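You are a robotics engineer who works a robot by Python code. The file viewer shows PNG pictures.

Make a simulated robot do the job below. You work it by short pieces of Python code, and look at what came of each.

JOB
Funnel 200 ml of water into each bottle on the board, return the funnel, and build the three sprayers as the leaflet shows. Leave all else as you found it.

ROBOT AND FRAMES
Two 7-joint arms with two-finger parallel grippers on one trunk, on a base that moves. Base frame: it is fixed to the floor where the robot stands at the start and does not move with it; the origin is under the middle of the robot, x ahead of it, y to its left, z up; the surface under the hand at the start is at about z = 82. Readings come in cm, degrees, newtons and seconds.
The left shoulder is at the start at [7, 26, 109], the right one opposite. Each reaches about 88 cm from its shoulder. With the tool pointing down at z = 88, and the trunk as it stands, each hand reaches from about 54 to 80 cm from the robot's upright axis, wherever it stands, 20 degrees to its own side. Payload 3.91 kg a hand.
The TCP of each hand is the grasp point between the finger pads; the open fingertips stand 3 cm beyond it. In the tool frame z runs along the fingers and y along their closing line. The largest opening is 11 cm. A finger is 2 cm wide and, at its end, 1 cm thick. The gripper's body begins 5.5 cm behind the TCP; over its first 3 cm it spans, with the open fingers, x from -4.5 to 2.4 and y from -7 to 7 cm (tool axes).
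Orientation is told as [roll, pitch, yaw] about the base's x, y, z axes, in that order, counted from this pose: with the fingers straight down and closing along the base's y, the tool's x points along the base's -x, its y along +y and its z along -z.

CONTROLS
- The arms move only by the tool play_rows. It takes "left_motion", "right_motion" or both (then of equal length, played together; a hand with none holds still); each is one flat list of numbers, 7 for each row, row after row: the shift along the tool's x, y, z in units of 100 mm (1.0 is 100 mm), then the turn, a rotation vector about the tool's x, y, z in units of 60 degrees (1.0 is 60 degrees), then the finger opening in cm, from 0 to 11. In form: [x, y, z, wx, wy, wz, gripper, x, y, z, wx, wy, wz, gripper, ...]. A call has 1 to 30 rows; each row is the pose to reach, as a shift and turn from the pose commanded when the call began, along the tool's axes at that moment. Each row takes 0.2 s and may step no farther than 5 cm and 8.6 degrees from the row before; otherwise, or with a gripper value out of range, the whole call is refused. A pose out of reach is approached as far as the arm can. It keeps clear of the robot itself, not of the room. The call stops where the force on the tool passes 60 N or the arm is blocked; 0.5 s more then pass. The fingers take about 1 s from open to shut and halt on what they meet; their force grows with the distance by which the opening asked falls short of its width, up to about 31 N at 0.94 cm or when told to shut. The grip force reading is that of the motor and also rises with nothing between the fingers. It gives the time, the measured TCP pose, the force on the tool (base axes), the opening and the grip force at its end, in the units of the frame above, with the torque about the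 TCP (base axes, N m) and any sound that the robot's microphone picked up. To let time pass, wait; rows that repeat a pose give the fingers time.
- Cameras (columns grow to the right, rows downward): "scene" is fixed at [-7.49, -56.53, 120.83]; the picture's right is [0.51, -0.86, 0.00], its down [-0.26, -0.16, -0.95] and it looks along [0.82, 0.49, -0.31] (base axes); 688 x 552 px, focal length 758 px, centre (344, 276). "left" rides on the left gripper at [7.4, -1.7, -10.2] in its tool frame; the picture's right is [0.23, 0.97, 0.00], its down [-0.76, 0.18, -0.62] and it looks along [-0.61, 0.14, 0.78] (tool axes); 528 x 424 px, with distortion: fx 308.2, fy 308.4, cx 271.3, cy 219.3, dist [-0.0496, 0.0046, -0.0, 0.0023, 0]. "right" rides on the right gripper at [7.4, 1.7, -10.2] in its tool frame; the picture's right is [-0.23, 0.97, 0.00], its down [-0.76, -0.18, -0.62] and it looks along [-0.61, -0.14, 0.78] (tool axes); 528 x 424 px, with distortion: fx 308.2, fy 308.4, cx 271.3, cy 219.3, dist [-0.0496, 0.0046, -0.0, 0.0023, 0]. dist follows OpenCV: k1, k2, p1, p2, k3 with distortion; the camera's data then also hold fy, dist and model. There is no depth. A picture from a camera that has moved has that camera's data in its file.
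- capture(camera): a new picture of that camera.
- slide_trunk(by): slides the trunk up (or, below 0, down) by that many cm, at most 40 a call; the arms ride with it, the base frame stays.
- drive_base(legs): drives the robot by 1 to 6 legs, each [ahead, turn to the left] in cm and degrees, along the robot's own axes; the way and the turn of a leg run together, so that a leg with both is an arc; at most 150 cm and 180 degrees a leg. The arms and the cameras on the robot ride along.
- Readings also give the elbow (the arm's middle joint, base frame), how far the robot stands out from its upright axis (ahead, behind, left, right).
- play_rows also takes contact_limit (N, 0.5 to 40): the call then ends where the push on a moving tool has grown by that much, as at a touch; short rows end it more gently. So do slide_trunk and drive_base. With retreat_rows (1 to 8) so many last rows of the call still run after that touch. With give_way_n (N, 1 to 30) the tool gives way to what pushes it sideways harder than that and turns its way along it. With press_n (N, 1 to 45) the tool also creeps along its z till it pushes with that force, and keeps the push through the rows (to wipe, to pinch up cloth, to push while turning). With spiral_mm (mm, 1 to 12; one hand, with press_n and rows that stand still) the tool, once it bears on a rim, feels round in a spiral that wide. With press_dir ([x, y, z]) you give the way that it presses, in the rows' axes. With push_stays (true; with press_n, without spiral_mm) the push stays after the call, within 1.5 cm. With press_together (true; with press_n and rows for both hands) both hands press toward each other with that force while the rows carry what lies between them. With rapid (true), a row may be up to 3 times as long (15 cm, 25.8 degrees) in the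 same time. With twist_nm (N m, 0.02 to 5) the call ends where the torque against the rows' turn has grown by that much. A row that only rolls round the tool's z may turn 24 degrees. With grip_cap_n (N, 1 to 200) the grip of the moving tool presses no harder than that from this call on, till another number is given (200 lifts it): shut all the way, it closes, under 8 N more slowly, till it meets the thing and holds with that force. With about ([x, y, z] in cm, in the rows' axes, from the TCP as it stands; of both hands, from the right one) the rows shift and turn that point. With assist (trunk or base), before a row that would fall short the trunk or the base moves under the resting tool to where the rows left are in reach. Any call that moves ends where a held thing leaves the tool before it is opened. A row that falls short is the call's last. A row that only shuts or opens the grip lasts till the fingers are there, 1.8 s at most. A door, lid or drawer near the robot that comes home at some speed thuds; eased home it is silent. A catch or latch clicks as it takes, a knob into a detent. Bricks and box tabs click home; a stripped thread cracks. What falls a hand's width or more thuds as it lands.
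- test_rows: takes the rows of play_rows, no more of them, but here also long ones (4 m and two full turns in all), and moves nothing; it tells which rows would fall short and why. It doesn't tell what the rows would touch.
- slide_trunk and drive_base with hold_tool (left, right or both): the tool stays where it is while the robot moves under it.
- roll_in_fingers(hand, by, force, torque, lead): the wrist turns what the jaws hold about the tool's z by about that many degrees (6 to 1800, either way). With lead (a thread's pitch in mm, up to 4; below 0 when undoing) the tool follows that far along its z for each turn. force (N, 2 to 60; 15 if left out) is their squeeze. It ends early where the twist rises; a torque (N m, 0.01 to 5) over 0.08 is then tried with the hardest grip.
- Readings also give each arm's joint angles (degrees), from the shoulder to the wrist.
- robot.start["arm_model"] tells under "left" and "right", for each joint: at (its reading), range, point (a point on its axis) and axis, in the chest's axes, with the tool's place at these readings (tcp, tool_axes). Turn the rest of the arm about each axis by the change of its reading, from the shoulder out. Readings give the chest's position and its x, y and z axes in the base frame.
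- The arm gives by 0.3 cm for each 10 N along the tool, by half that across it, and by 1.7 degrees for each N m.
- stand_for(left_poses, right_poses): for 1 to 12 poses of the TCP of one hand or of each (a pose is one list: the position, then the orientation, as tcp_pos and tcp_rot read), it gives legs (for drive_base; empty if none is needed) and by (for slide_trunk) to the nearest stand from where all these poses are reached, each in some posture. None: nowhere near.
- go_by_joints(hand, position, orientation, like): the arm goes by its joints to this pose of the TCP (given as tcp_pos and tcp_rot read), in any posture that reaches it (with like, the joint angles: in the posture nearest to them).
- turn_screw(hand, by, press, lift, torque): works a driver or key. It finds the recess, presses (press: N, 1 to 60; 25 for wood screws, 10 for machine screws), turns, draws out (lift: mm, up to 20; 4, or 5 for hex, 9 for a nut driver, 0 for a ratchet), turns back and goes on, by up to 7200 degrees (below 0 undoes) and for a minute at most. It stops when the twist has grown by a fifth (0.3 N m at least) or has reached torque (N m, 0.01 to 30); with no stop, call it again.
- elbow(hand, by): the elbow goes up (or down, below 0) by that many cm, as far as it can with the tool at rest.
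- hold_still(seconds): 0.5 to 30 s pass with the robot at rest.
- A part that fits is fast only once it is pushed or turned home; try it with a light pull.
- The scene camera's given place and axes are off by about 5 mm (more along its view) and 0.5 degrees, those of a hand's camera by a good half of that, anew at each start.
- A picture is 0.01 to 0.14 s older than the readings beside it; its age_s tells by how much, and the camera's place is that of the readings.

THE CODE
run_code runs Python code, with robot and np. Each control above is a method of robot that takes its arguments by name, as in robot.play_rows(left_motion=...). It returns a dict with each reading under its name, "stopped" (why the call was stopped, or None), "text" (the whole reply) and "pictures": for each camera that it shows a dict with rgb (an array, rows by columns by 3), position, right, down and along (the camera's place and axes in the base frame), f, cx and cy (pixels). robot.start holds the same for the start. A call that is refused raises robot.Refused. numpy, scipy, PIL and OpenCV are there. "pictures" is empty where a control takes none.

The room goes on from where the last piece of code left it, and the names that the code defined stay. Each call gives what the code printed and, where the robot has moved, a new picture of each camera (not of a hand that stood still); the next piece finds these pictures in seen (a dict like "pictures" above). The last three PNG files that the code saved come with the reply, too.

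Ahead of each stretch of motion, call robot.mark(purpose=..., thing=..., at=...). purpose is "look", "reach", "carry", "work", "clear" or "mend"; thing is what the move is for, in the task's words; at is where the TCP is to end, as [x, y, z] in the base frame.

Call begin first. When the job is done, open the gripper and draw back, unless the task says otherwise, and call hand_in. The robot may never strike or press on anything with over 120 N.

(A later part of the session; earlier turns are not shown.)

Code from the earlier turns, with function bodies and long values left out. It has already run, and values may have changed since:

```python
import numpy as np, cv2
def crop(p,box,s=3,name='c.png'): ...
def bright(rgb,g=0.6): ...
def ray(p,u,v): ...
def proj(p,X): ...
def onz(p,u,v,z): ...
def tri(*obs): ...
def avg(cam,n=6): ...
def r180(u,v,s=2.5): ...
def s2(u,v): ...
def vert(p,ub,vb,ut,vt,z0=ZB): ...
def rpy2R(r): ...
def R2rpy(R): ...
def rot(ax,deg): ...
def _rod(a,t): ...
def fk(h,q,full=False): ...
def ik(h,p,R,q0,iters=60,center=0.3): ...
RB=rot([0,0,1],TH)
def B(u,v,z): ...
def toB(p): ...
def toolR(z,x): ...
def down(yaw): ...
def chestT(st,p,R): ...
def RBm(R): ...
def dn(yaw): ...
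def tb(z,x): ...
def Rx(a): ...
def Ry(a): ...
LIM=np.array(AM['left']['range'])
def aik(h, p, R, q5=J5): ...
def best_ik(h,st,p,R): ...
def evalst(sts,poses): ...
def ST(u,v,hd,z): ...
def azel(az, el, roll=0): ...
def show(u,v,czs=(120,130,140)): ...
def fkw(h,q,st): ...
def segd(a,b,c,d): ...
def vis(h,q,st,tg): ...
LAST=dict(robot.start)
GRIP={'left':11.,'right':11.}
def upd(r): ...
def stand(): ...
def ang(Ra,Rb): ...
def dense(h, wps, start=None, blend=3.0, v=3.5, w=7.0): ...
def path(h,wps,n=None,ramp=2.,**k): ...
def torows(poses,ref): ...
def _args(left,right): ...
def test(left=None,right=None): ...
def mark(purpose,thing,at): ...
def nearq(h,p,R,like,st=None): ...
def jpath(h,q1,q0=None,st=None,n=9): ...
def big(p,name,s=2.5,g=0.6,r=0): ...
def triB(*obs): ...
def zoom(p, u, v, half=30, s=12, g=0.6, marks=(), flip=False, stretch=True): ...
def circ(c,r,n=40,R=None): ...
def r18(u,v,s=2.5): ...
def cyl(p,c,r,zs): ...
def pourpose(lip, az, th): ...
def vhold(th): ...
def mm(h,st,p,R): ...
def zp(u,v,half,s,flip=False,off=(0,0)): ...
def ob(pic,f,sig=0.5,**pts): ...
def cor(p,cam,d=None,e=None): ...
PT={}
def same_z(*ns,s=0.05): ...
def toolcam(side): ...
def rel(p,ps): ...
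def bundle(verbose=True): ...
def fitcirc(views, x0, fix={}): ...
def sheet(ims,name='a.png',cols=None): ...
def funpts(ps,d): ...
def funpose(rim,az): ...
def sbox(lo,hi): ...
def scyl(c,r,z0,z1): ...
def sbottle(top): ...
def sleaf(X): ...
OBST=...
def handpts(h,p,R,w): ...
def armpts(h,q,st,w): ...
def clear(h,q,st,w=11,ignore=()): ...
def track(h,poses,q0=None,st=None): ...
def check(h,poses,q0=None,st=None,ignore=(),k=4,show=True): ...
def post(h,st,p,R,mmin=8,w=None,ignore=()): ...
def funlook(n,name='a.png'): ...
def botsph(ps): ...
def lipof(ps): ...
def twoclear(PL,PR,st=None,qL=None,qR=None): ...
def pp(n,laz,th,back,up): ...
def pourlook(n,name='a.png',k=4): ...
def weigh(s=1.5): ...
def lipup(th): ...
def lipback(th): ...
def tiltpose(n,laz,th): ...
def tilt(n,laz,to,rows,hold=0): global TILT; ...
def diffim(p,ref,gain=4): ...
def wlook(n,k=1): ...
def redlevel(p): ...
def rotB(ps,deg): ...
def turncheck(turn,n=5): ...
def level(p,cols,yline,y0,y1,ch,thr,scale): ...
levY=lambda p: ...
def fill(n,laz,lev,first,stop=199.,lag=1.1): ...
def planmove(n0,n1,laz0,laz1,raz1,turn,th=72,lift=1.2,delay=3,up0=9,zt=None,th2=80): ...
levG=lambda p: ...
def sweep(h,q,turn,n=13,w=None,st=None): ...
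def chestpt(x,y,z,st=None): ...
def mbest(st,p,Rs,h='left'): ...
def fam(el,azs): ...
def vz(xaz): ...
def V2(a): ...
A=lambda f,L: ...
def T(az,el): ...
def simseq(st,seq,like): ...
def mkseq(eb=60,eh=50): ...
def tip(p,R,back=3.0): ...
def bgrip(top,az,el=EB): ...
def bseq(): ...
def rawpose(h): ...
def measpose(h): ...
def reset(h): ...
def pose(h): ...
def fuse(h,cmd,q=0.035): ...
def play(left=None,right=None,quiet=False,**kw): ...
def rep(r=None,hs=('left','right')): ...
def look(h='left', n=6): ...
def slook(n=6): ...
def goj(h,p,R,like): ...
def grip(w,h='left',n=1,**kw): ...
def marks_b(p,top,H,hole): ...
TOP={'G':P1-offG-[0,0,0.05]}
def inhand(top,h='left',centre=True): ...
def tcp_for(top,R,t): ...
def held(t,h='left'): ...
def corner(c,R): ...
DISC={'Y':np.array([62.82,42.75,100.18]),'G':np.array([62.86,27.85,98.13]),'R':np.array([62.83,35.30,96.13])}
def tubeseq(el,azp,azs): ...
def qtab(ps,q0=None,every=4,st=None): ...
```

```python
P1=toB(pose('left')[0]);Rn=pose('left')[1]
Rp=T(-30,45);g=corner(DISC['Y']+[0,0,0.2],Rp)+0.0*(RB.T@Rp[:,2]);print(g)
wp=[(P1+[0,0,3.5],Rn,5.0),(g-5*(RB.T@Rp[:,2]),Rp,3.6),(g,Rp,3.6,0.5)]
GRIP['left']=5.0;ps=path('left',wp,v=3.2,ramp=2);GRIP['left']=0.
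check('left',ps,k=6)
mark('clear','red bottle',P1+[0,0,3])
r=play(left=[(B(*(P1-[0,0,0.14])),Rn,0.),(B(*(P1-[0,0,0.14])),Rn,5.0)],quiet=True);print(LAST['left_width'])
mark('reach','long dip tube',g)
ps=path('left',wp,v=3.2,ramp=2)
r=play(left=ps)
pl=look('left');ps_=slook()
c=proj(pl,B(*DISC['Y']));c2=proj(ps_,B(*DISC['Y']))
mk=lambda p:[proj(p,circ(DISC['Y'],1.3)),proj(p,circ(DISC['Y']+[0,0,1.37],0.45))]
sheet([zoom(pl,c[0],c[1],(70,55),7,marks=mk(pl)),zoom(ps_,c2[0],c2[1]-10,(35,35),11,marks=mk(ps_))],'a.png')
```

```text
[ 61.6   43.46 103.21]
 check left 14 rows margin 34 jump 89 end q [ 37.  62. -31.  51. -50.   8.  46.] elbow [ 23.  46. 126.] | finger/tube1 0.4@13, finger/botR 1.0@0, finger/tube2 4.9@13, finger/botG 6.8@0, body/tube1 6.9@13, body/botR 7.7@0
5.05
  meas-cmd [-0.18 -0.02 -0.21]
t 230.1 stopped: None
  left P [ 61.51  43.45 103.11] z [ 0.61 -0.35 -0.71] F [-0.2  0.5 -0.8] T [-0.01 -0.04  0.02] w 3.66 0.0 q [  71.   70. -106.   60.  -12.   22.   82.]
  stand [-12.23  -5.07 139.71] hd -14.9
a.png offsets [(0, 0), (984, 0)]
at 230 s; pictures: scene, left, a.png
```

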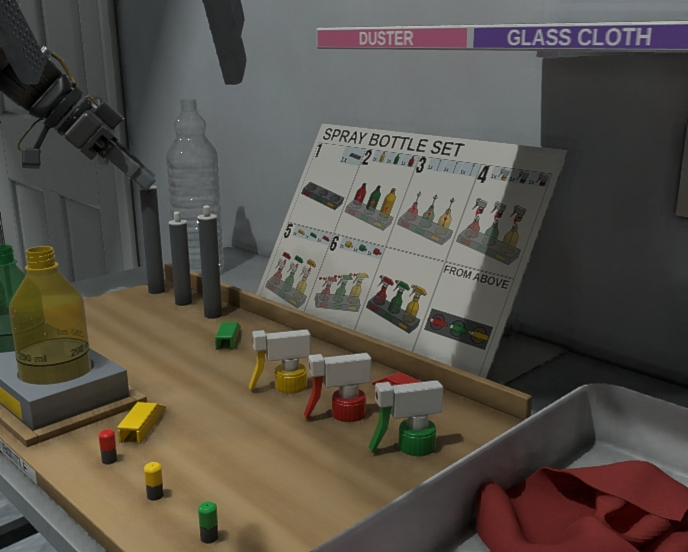

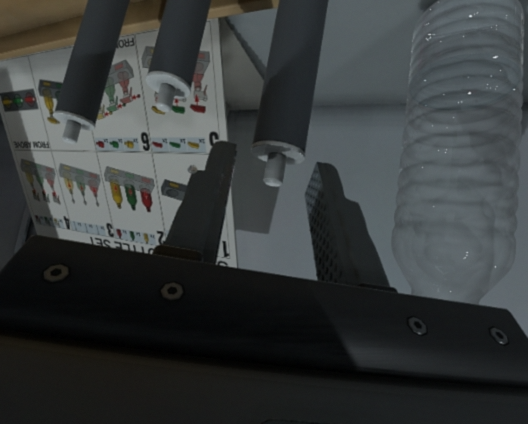

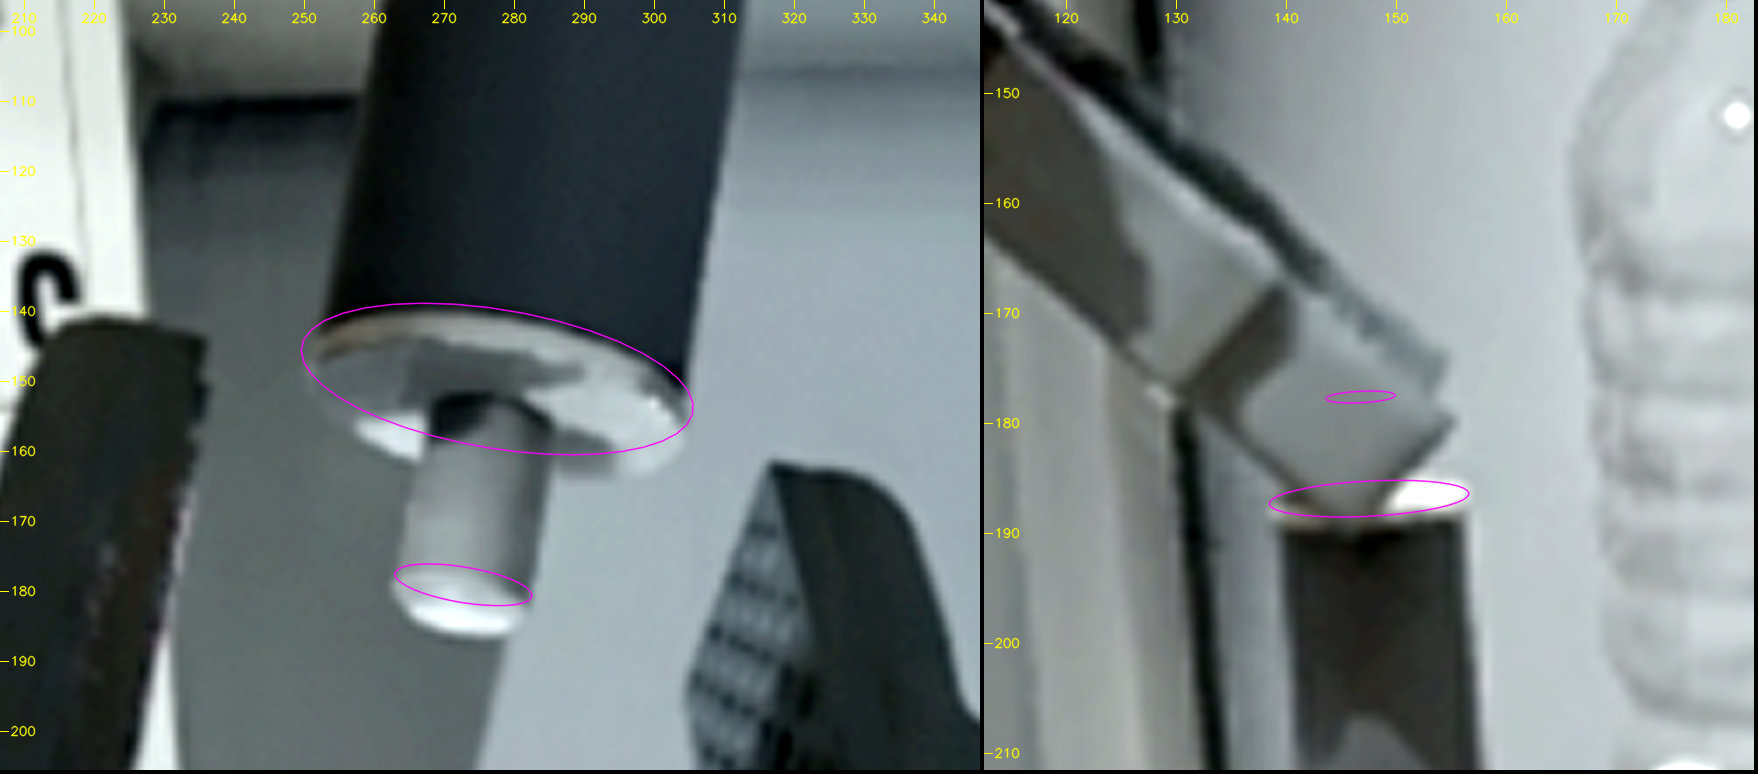

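```python
plT=pl
P0=toB(pose('left')[0]);Rn=pose('left')[1]
mark('reach','long dip tube',P0+[0,0,0.3])
r=play(left=[(B(*(P0+[0,0,0.3])),Rn,3.0),(B(*(P0+[0,0,0.3])),Rn,0.)],grip_cap_n=15)
w=LAST['left_width']
P0=toB(pose('left')[0]);pl=look('left');pg=pl
if 0.5<w<1.2:
    mark('carry','long dip tube',P0+[0,0,17])
    ps=path('left',[(P0+[0,0,6],Rn,0)],v=1.6,ramp=1.5)
    r=play(left=ps)
pl=look('left');ps_=slook()
sheet([zoom(pg,277,140,(70,70),6),zoom(pl,277,110,(70,100),6),zoom(ps_,150,170,(35,55),10)],'a.png')
sheet([zoom(plT,115,150,(120,115),8,flip=True)],'b.png')
```

```text
meas-cmd [ 0.01 -0.04 -0.21]
t 231.7 stopped: None
  left P [ 61.51  43.43 103.32] z [ 0.61 -0.35 -0.71] F [0.4 0.6 2. ] T [ 0.02 -0.07  0.03] w 0.79 22.4 q [  71.   70. -106.   61.  -12.   22.   82.]
  stand [-12.23  -5.07 139.71] hd -14.9
  meas-cmd [ 0.03 -0.15 -0.01]
t 233.3 stopped: None
  left P [ 61.52  43.37 109.32] z [ 0.61 -0.35 -0.71] F [0.1 0.  0.2] T [-0.   -0.02 -0.02] w 0.79 21.5 q [  80.   75. -104.   67.  -23.   20.   79.]
  stand [-12.24  -5.05 139.71] hd -14.9
TOO BIG 2392 1204
a.png offsets [(0, 0), (844, 0), (1688, 0)]
at 233 s; pictures: scene, left, b.png
```

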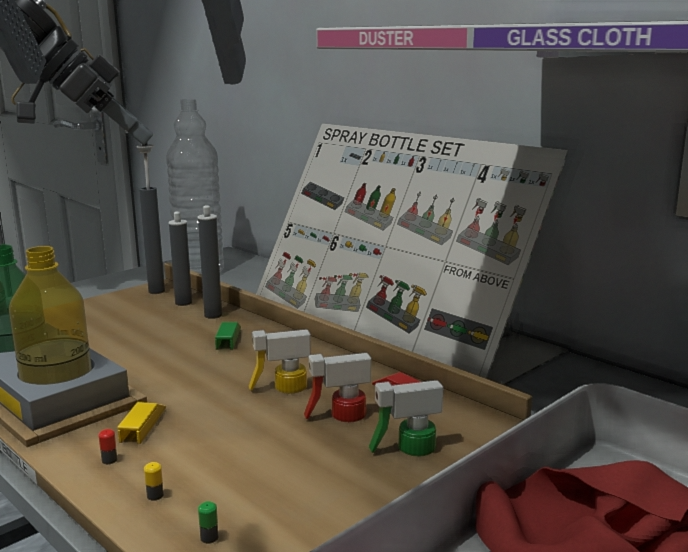

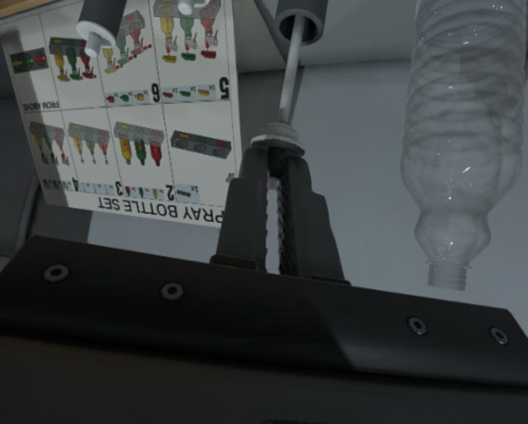

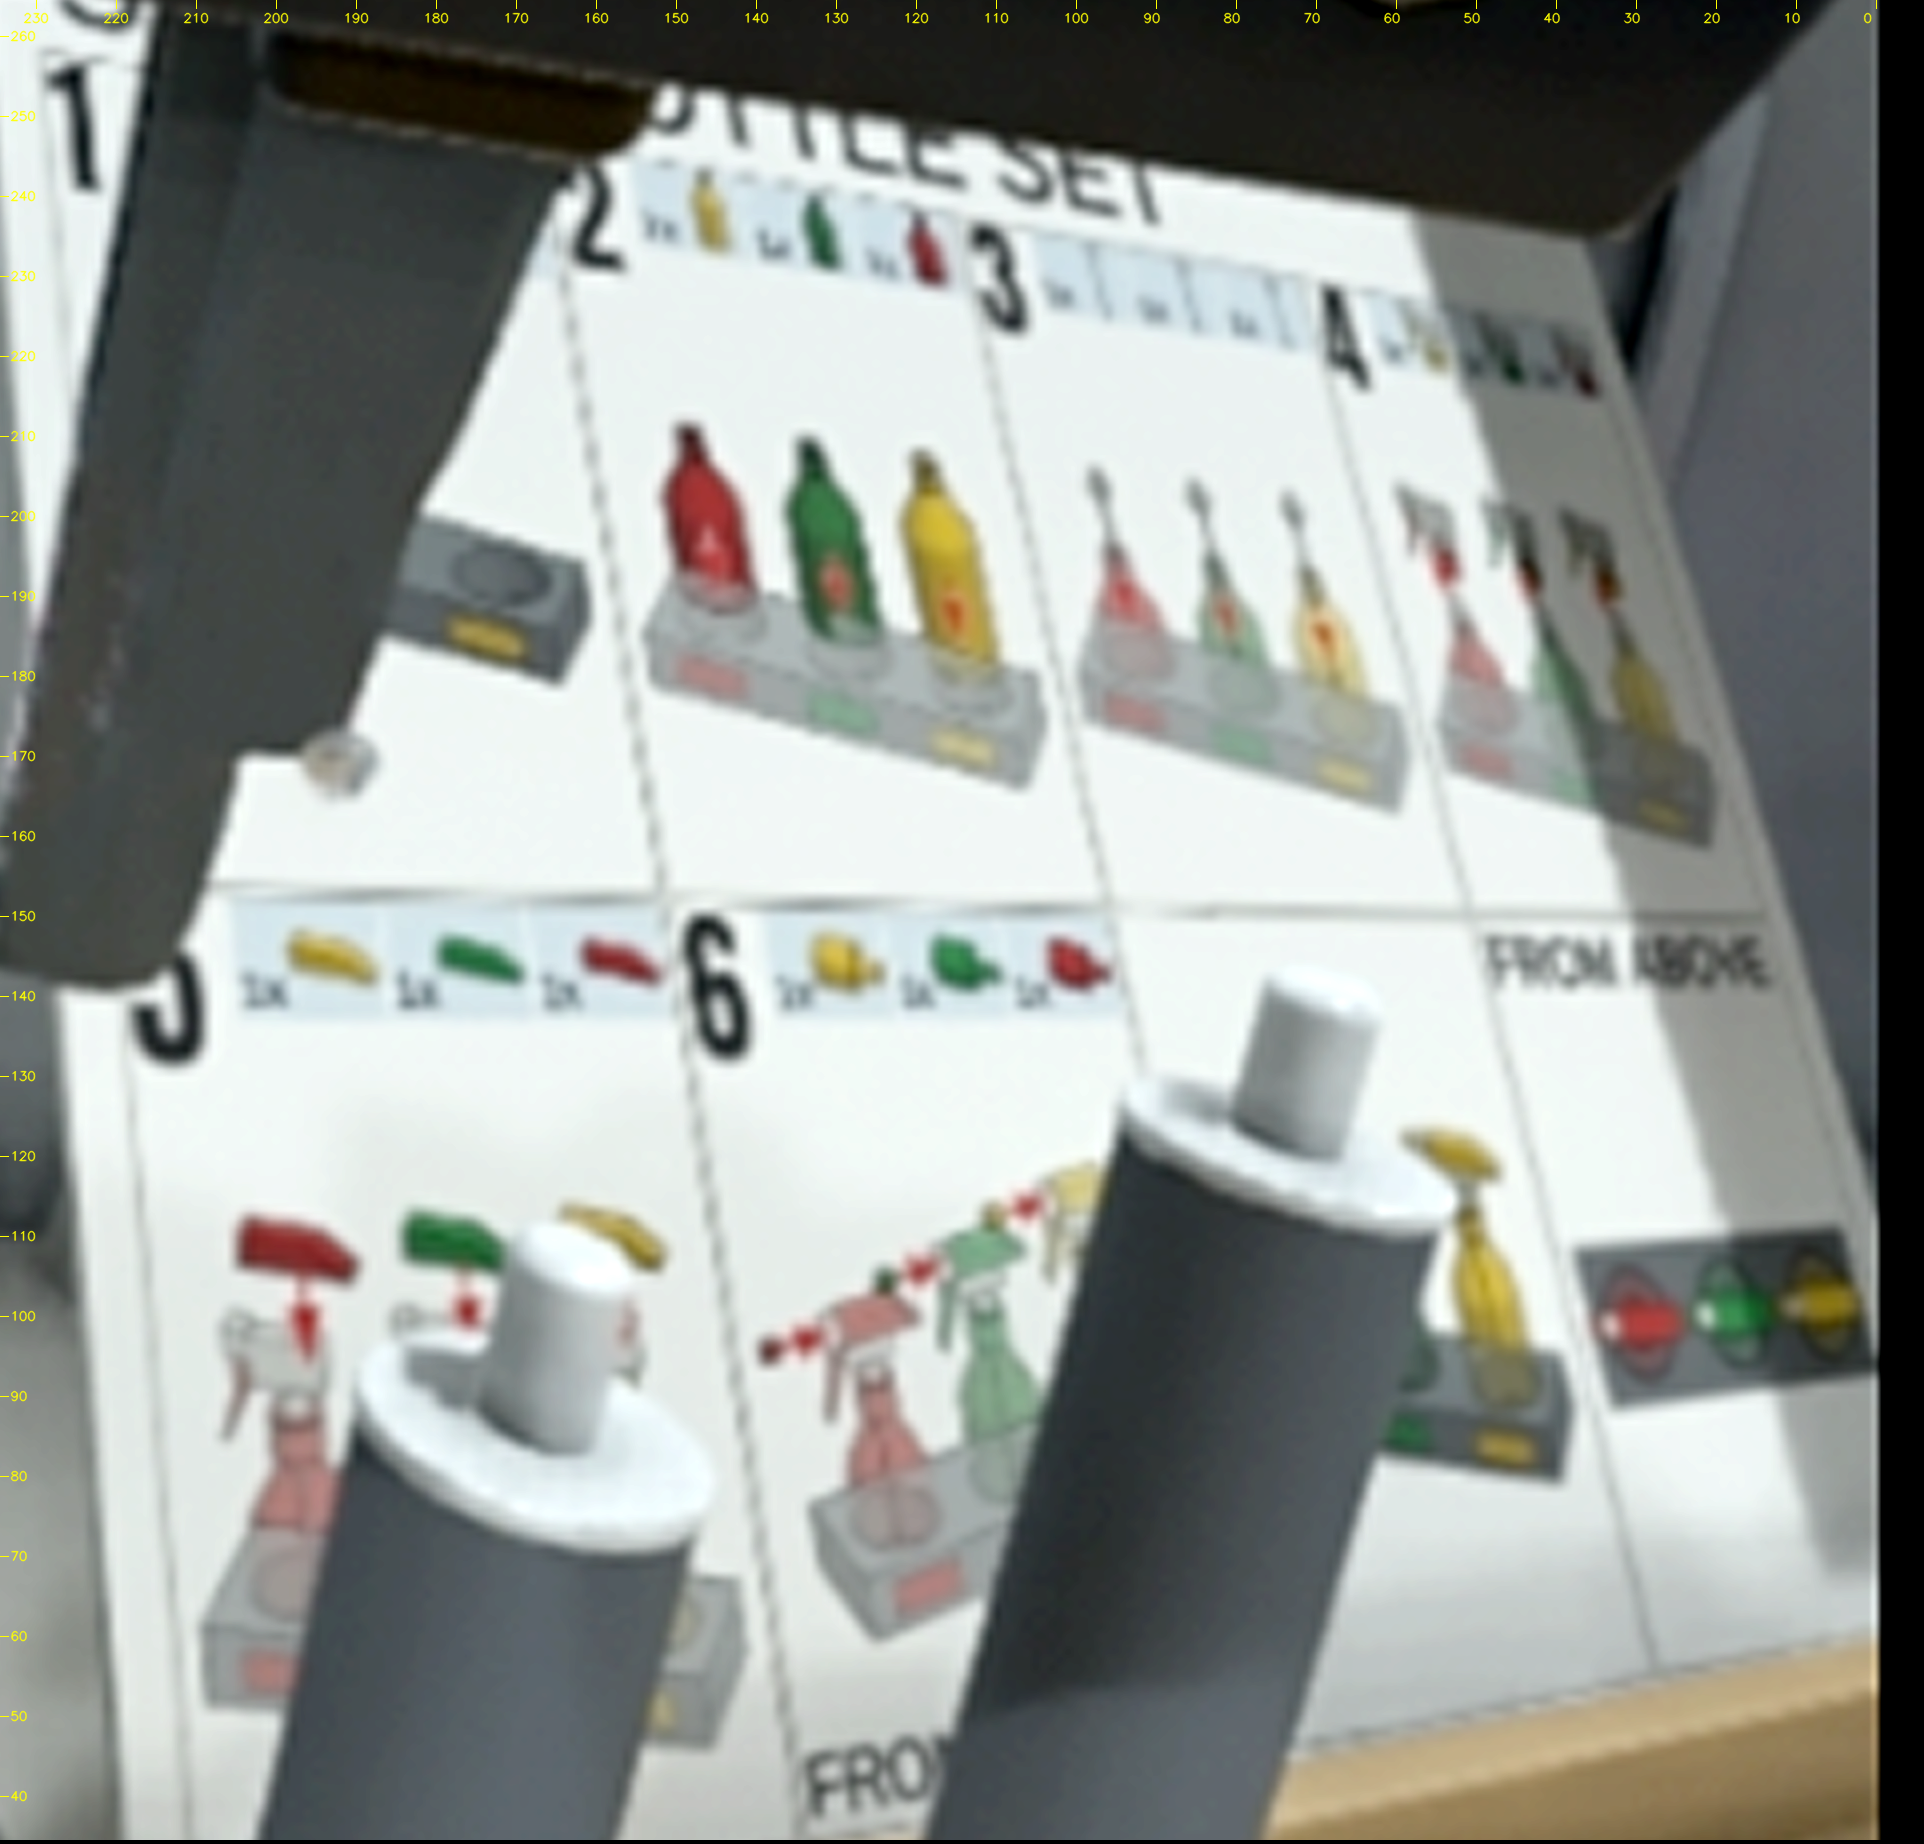

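```python
Pn=toB(pose('left')[0]);dz=Pn[2]-P0[2]
D=DISC['Y']+[0,0,dz+0.1]+np.r_[Pn[:2]-P0[:2],0]
mk=lambda p:[proj(p,circ(D,1.25)),proj(p,np.array([B(*D),B(*(D-[0,0,8]))]))]
sheet([zoom(pg,277,150,(45,45),7),zoom(pl,285,90,(45,90),7,marks=mk(pl)),zoom(ps_,150,170,(25,45),12,marks=mk(ps_))],'a.png')
```

```text
a.png offsets [(0, 0), (634, 0), (1268, 0)]
at 233 s; pictures: a.png
```

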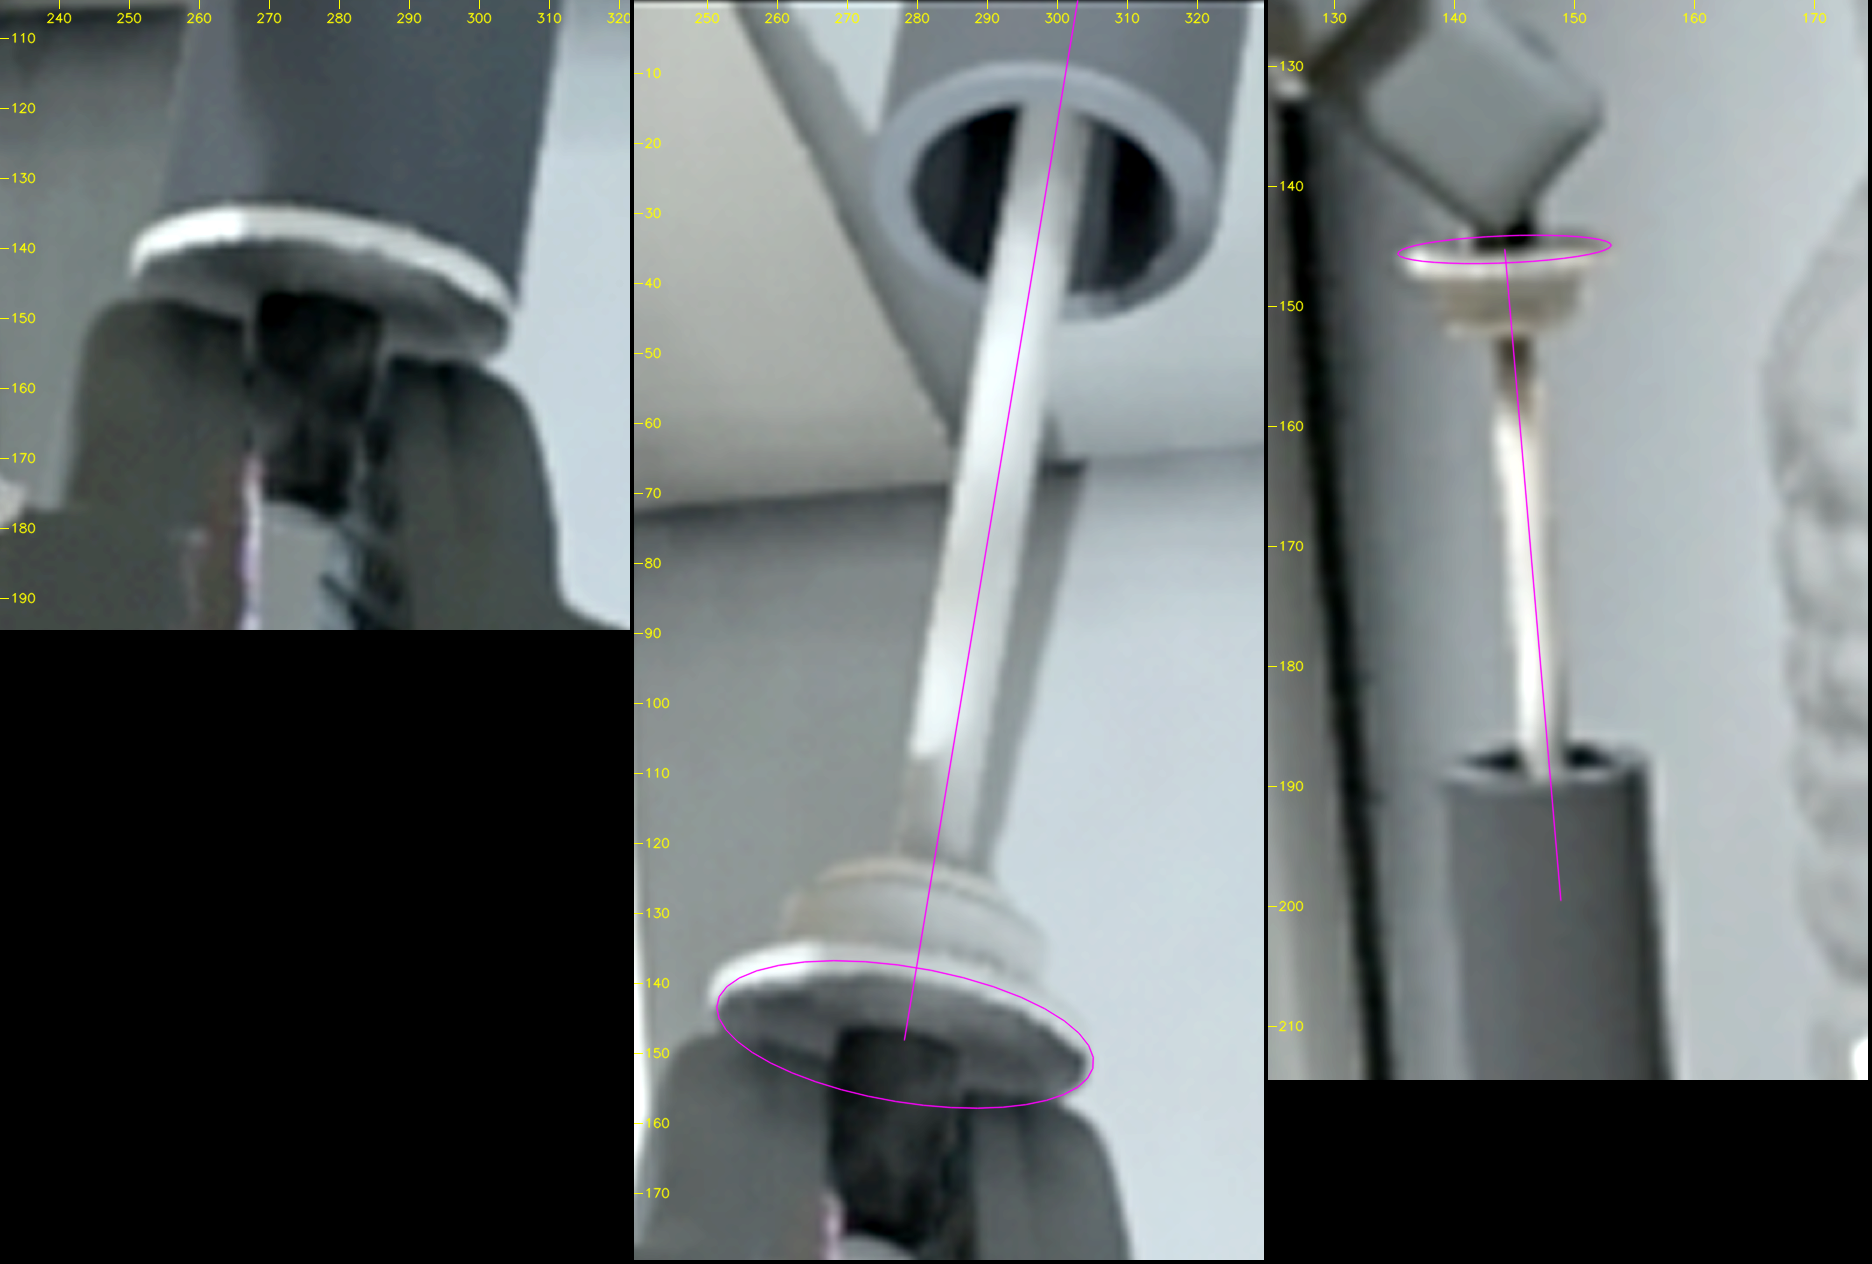

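```python
tD=inhand(D);print(tD,inhand(D,centre=False))
Rs=T(-85,45);Pn=toB(pose('left')[0])
zt=P0[2]+18.0
over=tcp_for([TOP['Y'][0],TOP['Y'][1],0],Rs,tD);over[2]=zt
ps=path('left',[([Pn[0],Pn[1]+0.03,zt+2.0],Rp,0,0.8),(over+[0,0,0.0],Rs,0)],v=3.4,w=7,ramp=2.5,blend=2.0)
print([np.round(toB(p[0]),1).tolist() for p in ps])
print(test(left=ps))
```

```text
[1.11 0.   3.19] [1.11 0.06 3.19]
[[61.5, 43.4, 109.9], [61.5, 43.4, 111.5], [61.5, 43.4, 114.1], [61.5, 43.4, 116.8], [61.5, 43.4, 119.5], [61.4, 43.3, 122.2], [59.4, 41.4, 123.2], [57.0, 39.1, 123.0], [54.6, 36.7, 122.8], [52.1, 34.4, 122.6], [49.7, 32.0, 122.4], [47.2, 29.7, 122.2], [44.8, 27.4, 122.0], [42.4, 25.0, 121.8], [39.9, 22.7, 121.7], [37.6, 20.5, 121.5], [36.1, 19.1, 121.4], [35.7, 18.6, 121.3]]
test(18 rows): every row is in reach
{'stopped': None, 'text': 'every row is in reach', 'every row is in reach': '', 'pictures': {}}
at 233 s; pictures: scene
```

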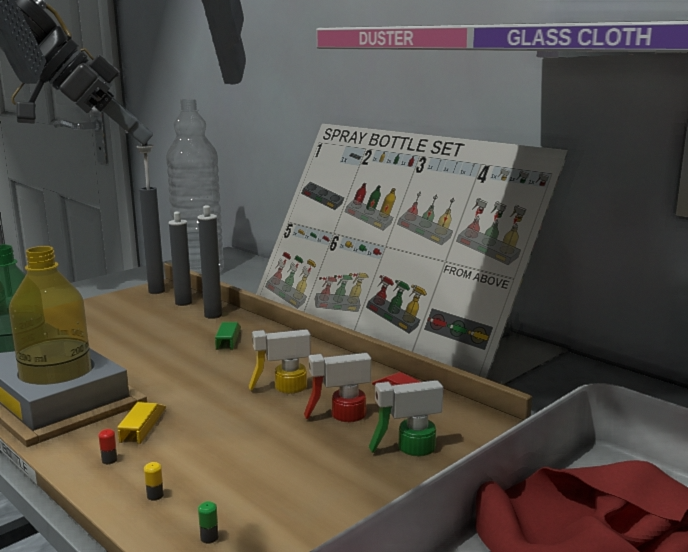

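```python
mark('carry','long dip tube',over)
r=play(left=ps)
pl=look('left');ps_=slook();pr=look('right')
D=held(tD);print(D)
def mk(p,k): return [proj(p,circ(TOP[k],1.28)),proj(p,np.array([B(*D),B(*(D-[0,0,16]))]))]
c=proj(ps_,B(*TOP['Y']));c2=proj(pr,B(*TOP['Y']))
sheet([zoom(ps_,c[0],c[1]-25,(30,45),11,marks=mk(ps_,'Y')),zoom(pr,c2[0],c2[1]+25,(30,45),11,marks=mk(pr,'Y')),zoom(pl,285,80,(40,80),6,marks=mk(pl,'Y')[1:])],'a.png')
```

```text
meas-cmd [ 0.15  0.04 -0.03]
t 237.4 stopped: None
  left P [ 35.72  18.63 121.31] z [ 0.06 -0.71 -0.7 ] F [-0.7 -0.3  0.4] T [-0.02  0.   -0.02] w 0.79 21.7 q [ 94.  87. -93. 127. -50.  22.  68.]
  stand [-12.22  -5.08 139.83] hd -14.9
[ 35.85  17.16 118.27]
a.png offsets [(0, 0), (664, 0), (1328, 0)]
at 237 s; pictures: scene, left, a.png
```

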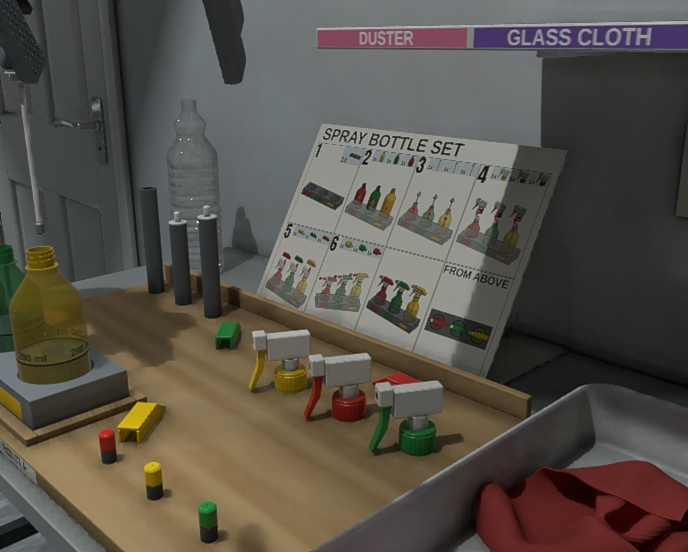

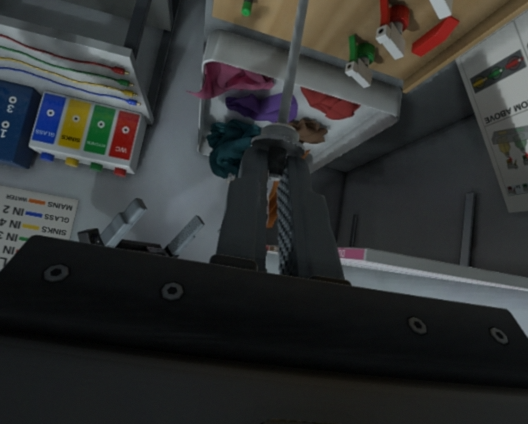

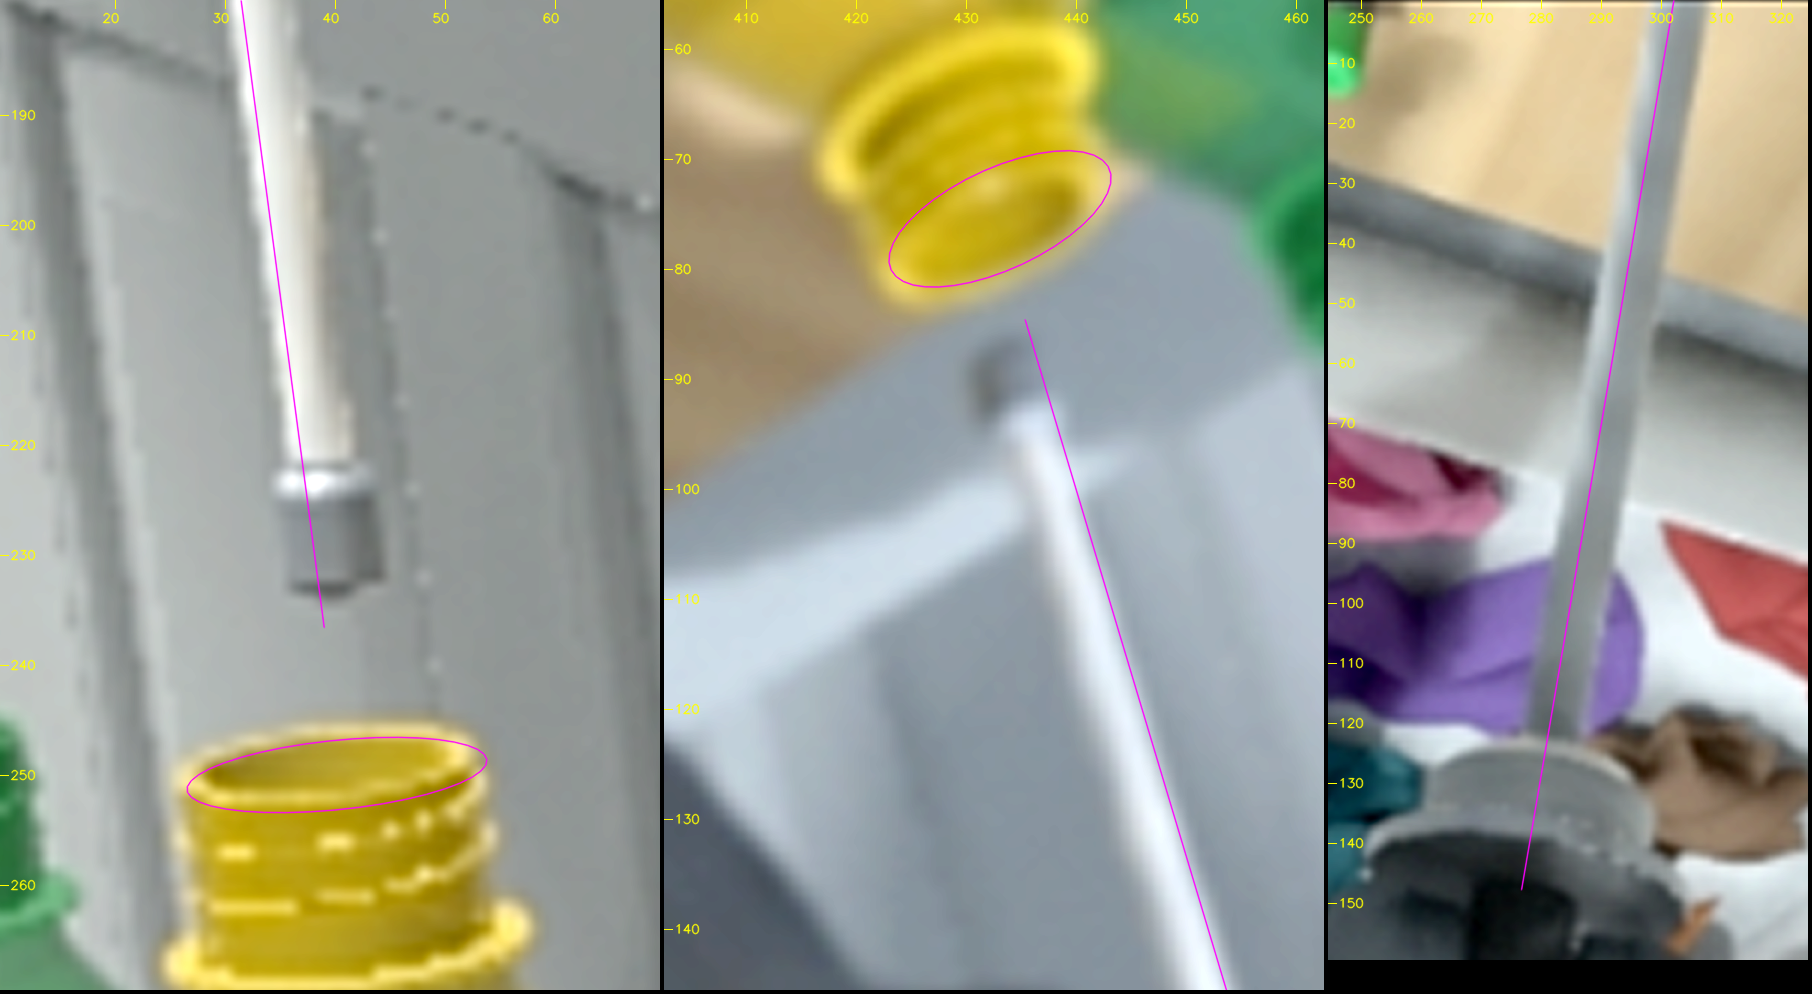

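```python
Pn=toB(pose('left')[0])
tg=tcp_for(TOP['Y']+[-0.1,0.05,2.2],Rs,tD)
mark('carry','long dip tube',tg-[0,0,1.9])
ps=path('left',[([tg[0],tg[1],Pn[2]-2.5],Rs,0,0.5),(tg,Rs,0)],v=2.2,ramp=2,blend=0.5)
r=play(left=ps)
pl=look('left');ps_=slook();pr=look('right')
D=held(tD);print(D)
def mk(p,k): return [proj(p,circ(TOP[k],1.28)),proj(p,circ(TOP[k]-[0,0,1.7],1.59)),proj(p,circ(D,1.25))]
c=proj(ps_,B(*TOP['Y']));c2=proj(pr,B(*TOP['Y']));c3=proj(pl,B(*TOP['Y']))
sheet([zoom(ps_,c[0],c[1]-10,(25,35),11,marks=mk(ps_,'Y')),zoom(pr,c2[0],c2[1]+5,(25,35),11,marks=mk(pr,'Y')),zoom(pl,c3[0],c3[1],(45,65),9,marks=mk(pl,'Y'))],'a.png')
```

```text
meas-cmd [-0.01  0.12 -0.12]
t 239.6 stopped: None
  left P [ 35.56  18.72 106.09] z [ 0.06 -0.7  -0.71] F [-0.6  0.2  0.6] T [ 0.02 -0.01  0.02] w 0.79 21.7 q [  73.   81. -104.  117.  -28.   13.   51.]
  stand [-12.21  -5.11 139.83] hd -14.9
[ 35.69  17.25 103.05]
a.png offsets [(0, 0), (554, 0), (1108, 0)]
at 240 s; pictures: scene, left, a.png
```

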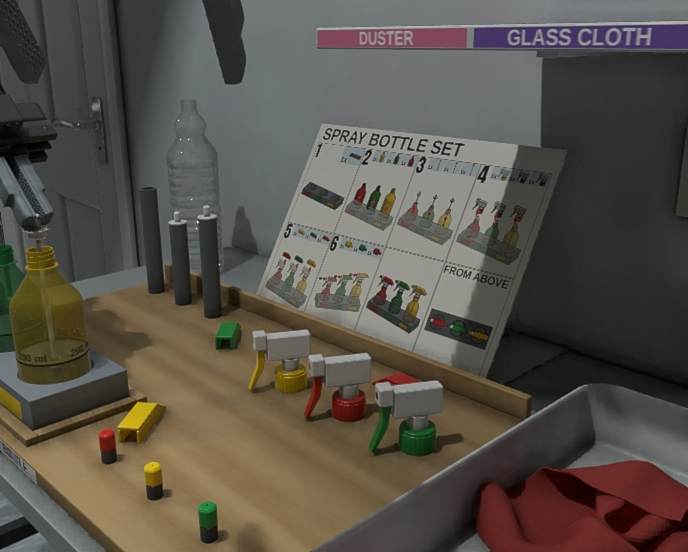

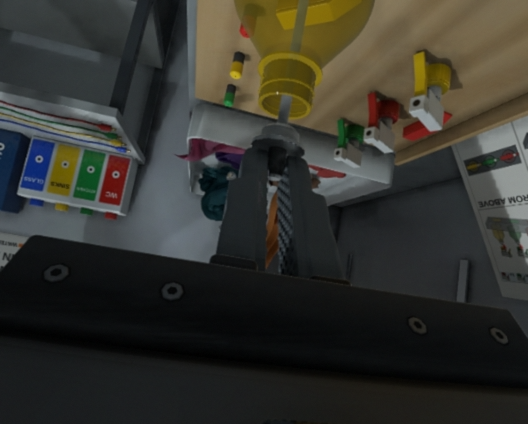

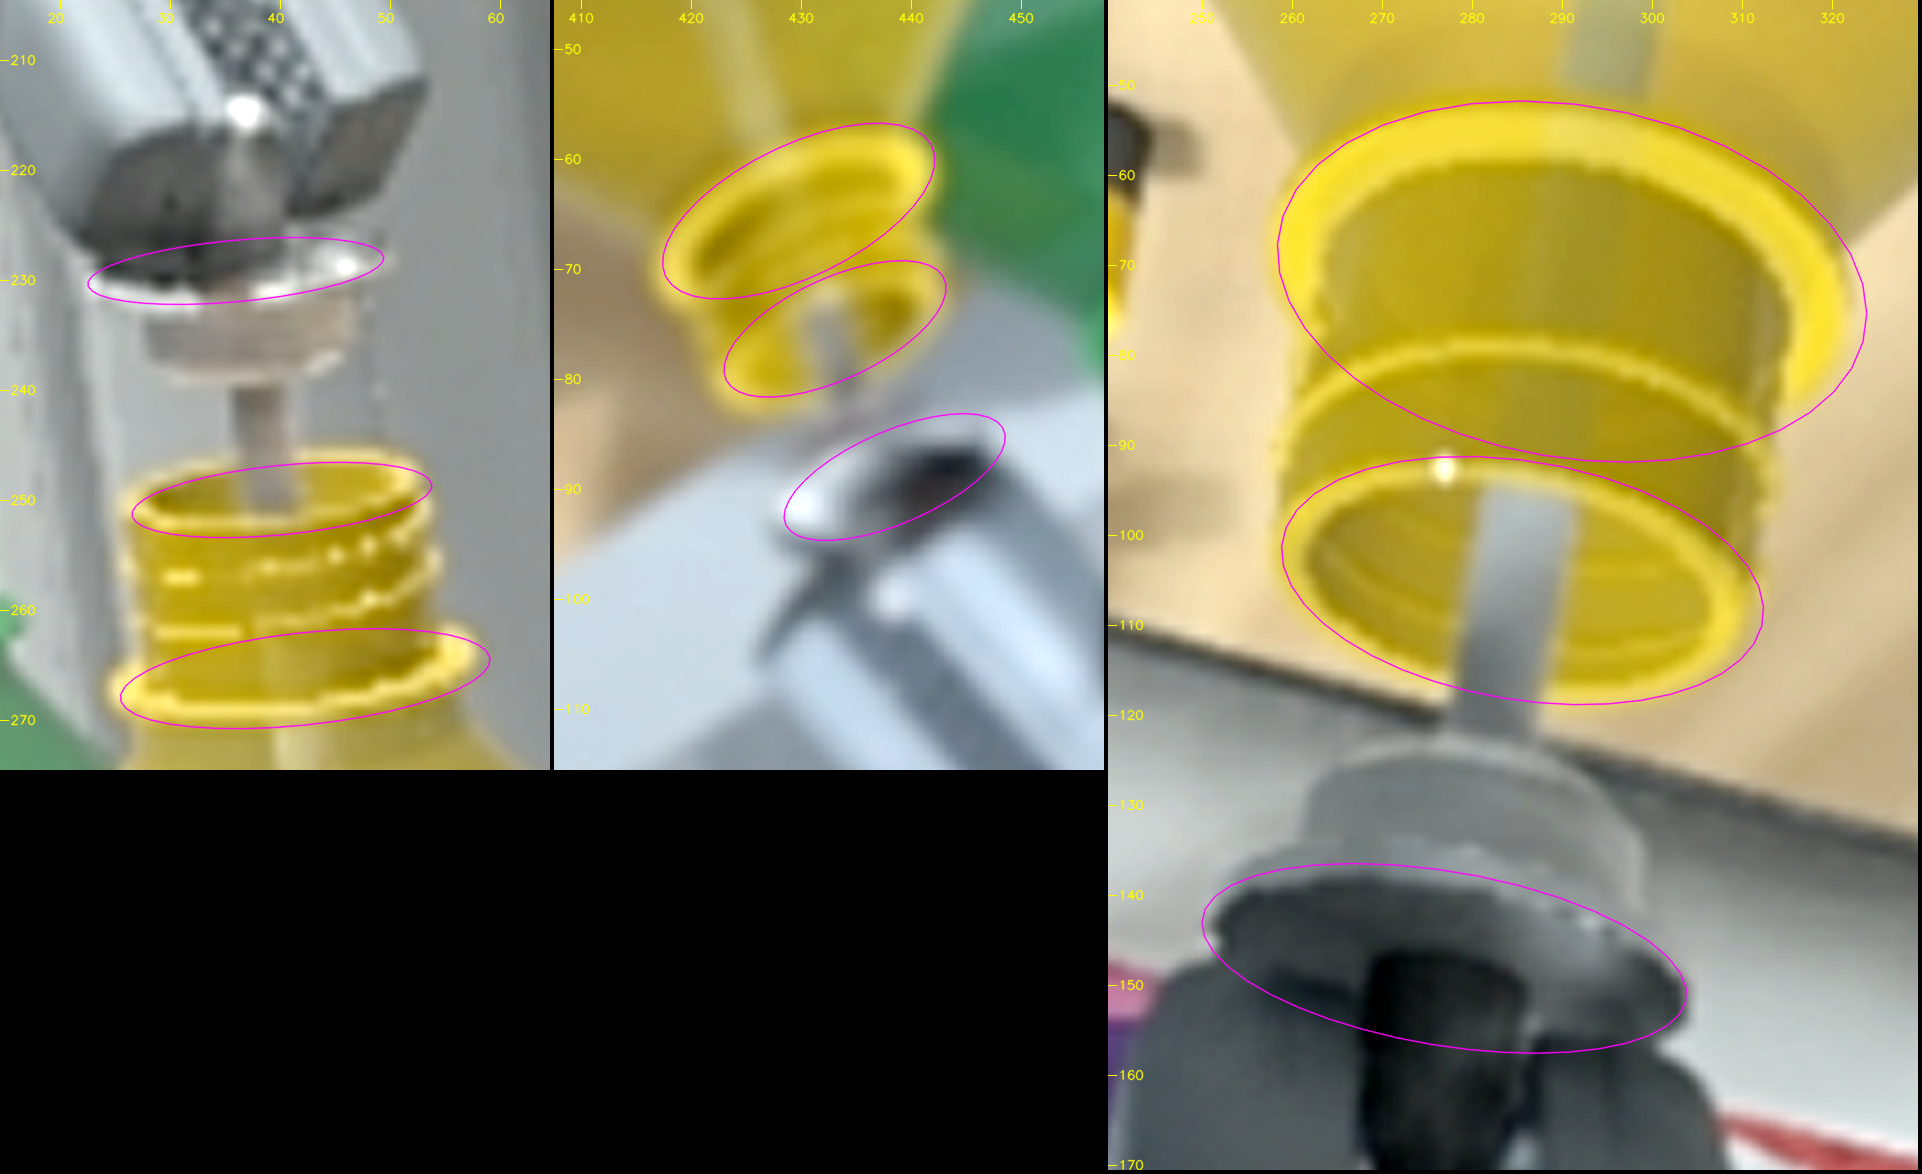

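```python
Pn=toB(pose('left')[0])
tg=Pn+np.array([0.04,0.0,-(D[2]-101.1)])
mark('work','long dip tube',tg)
ps=path('left',[(tg+[0,0,1.0],Rs,0),(tg-[0,0,0.3],Rs,0,0.45)],v=0.45,ramp=1,blend=0.1)
r=play(left=ps,contact_limit=4)
pl=look('left');ps_=slook()
D=held(tD);print(D)
c=proj(ps_,B(*TOP['Y']));c3=proj(pl,B(*TOP['Y']))
sheet([zoom(ps_,c[0],c[1]-5,(25,25),14),zoom(pl,c3[0],c3[1]-10,(45,45),10)],'a.png')
```

```text
t 242.0 stopped: stopped in row 9 (left hand): the force on the tool changed by as much as was asked; the commanded pose now lies on the row's line, as far along as the tool got
  left P [ 35.64  18.77 104.23] z [ 0.06 -0.7  -0.71] F [-0.3 -1.1  0.5] T [ 0.    0.02 -0.01] w 0.79 21.8 q [  70.   80. -105.  115.  -26.   12.   50.]
  stand [-12.22  -5.11 139.83] hd -14.9
[ 35.77  17.3  101.18]
a.png offsets [(0, 0), (704, 0)]
at 242 s; pictures: scene, left, a.png
```

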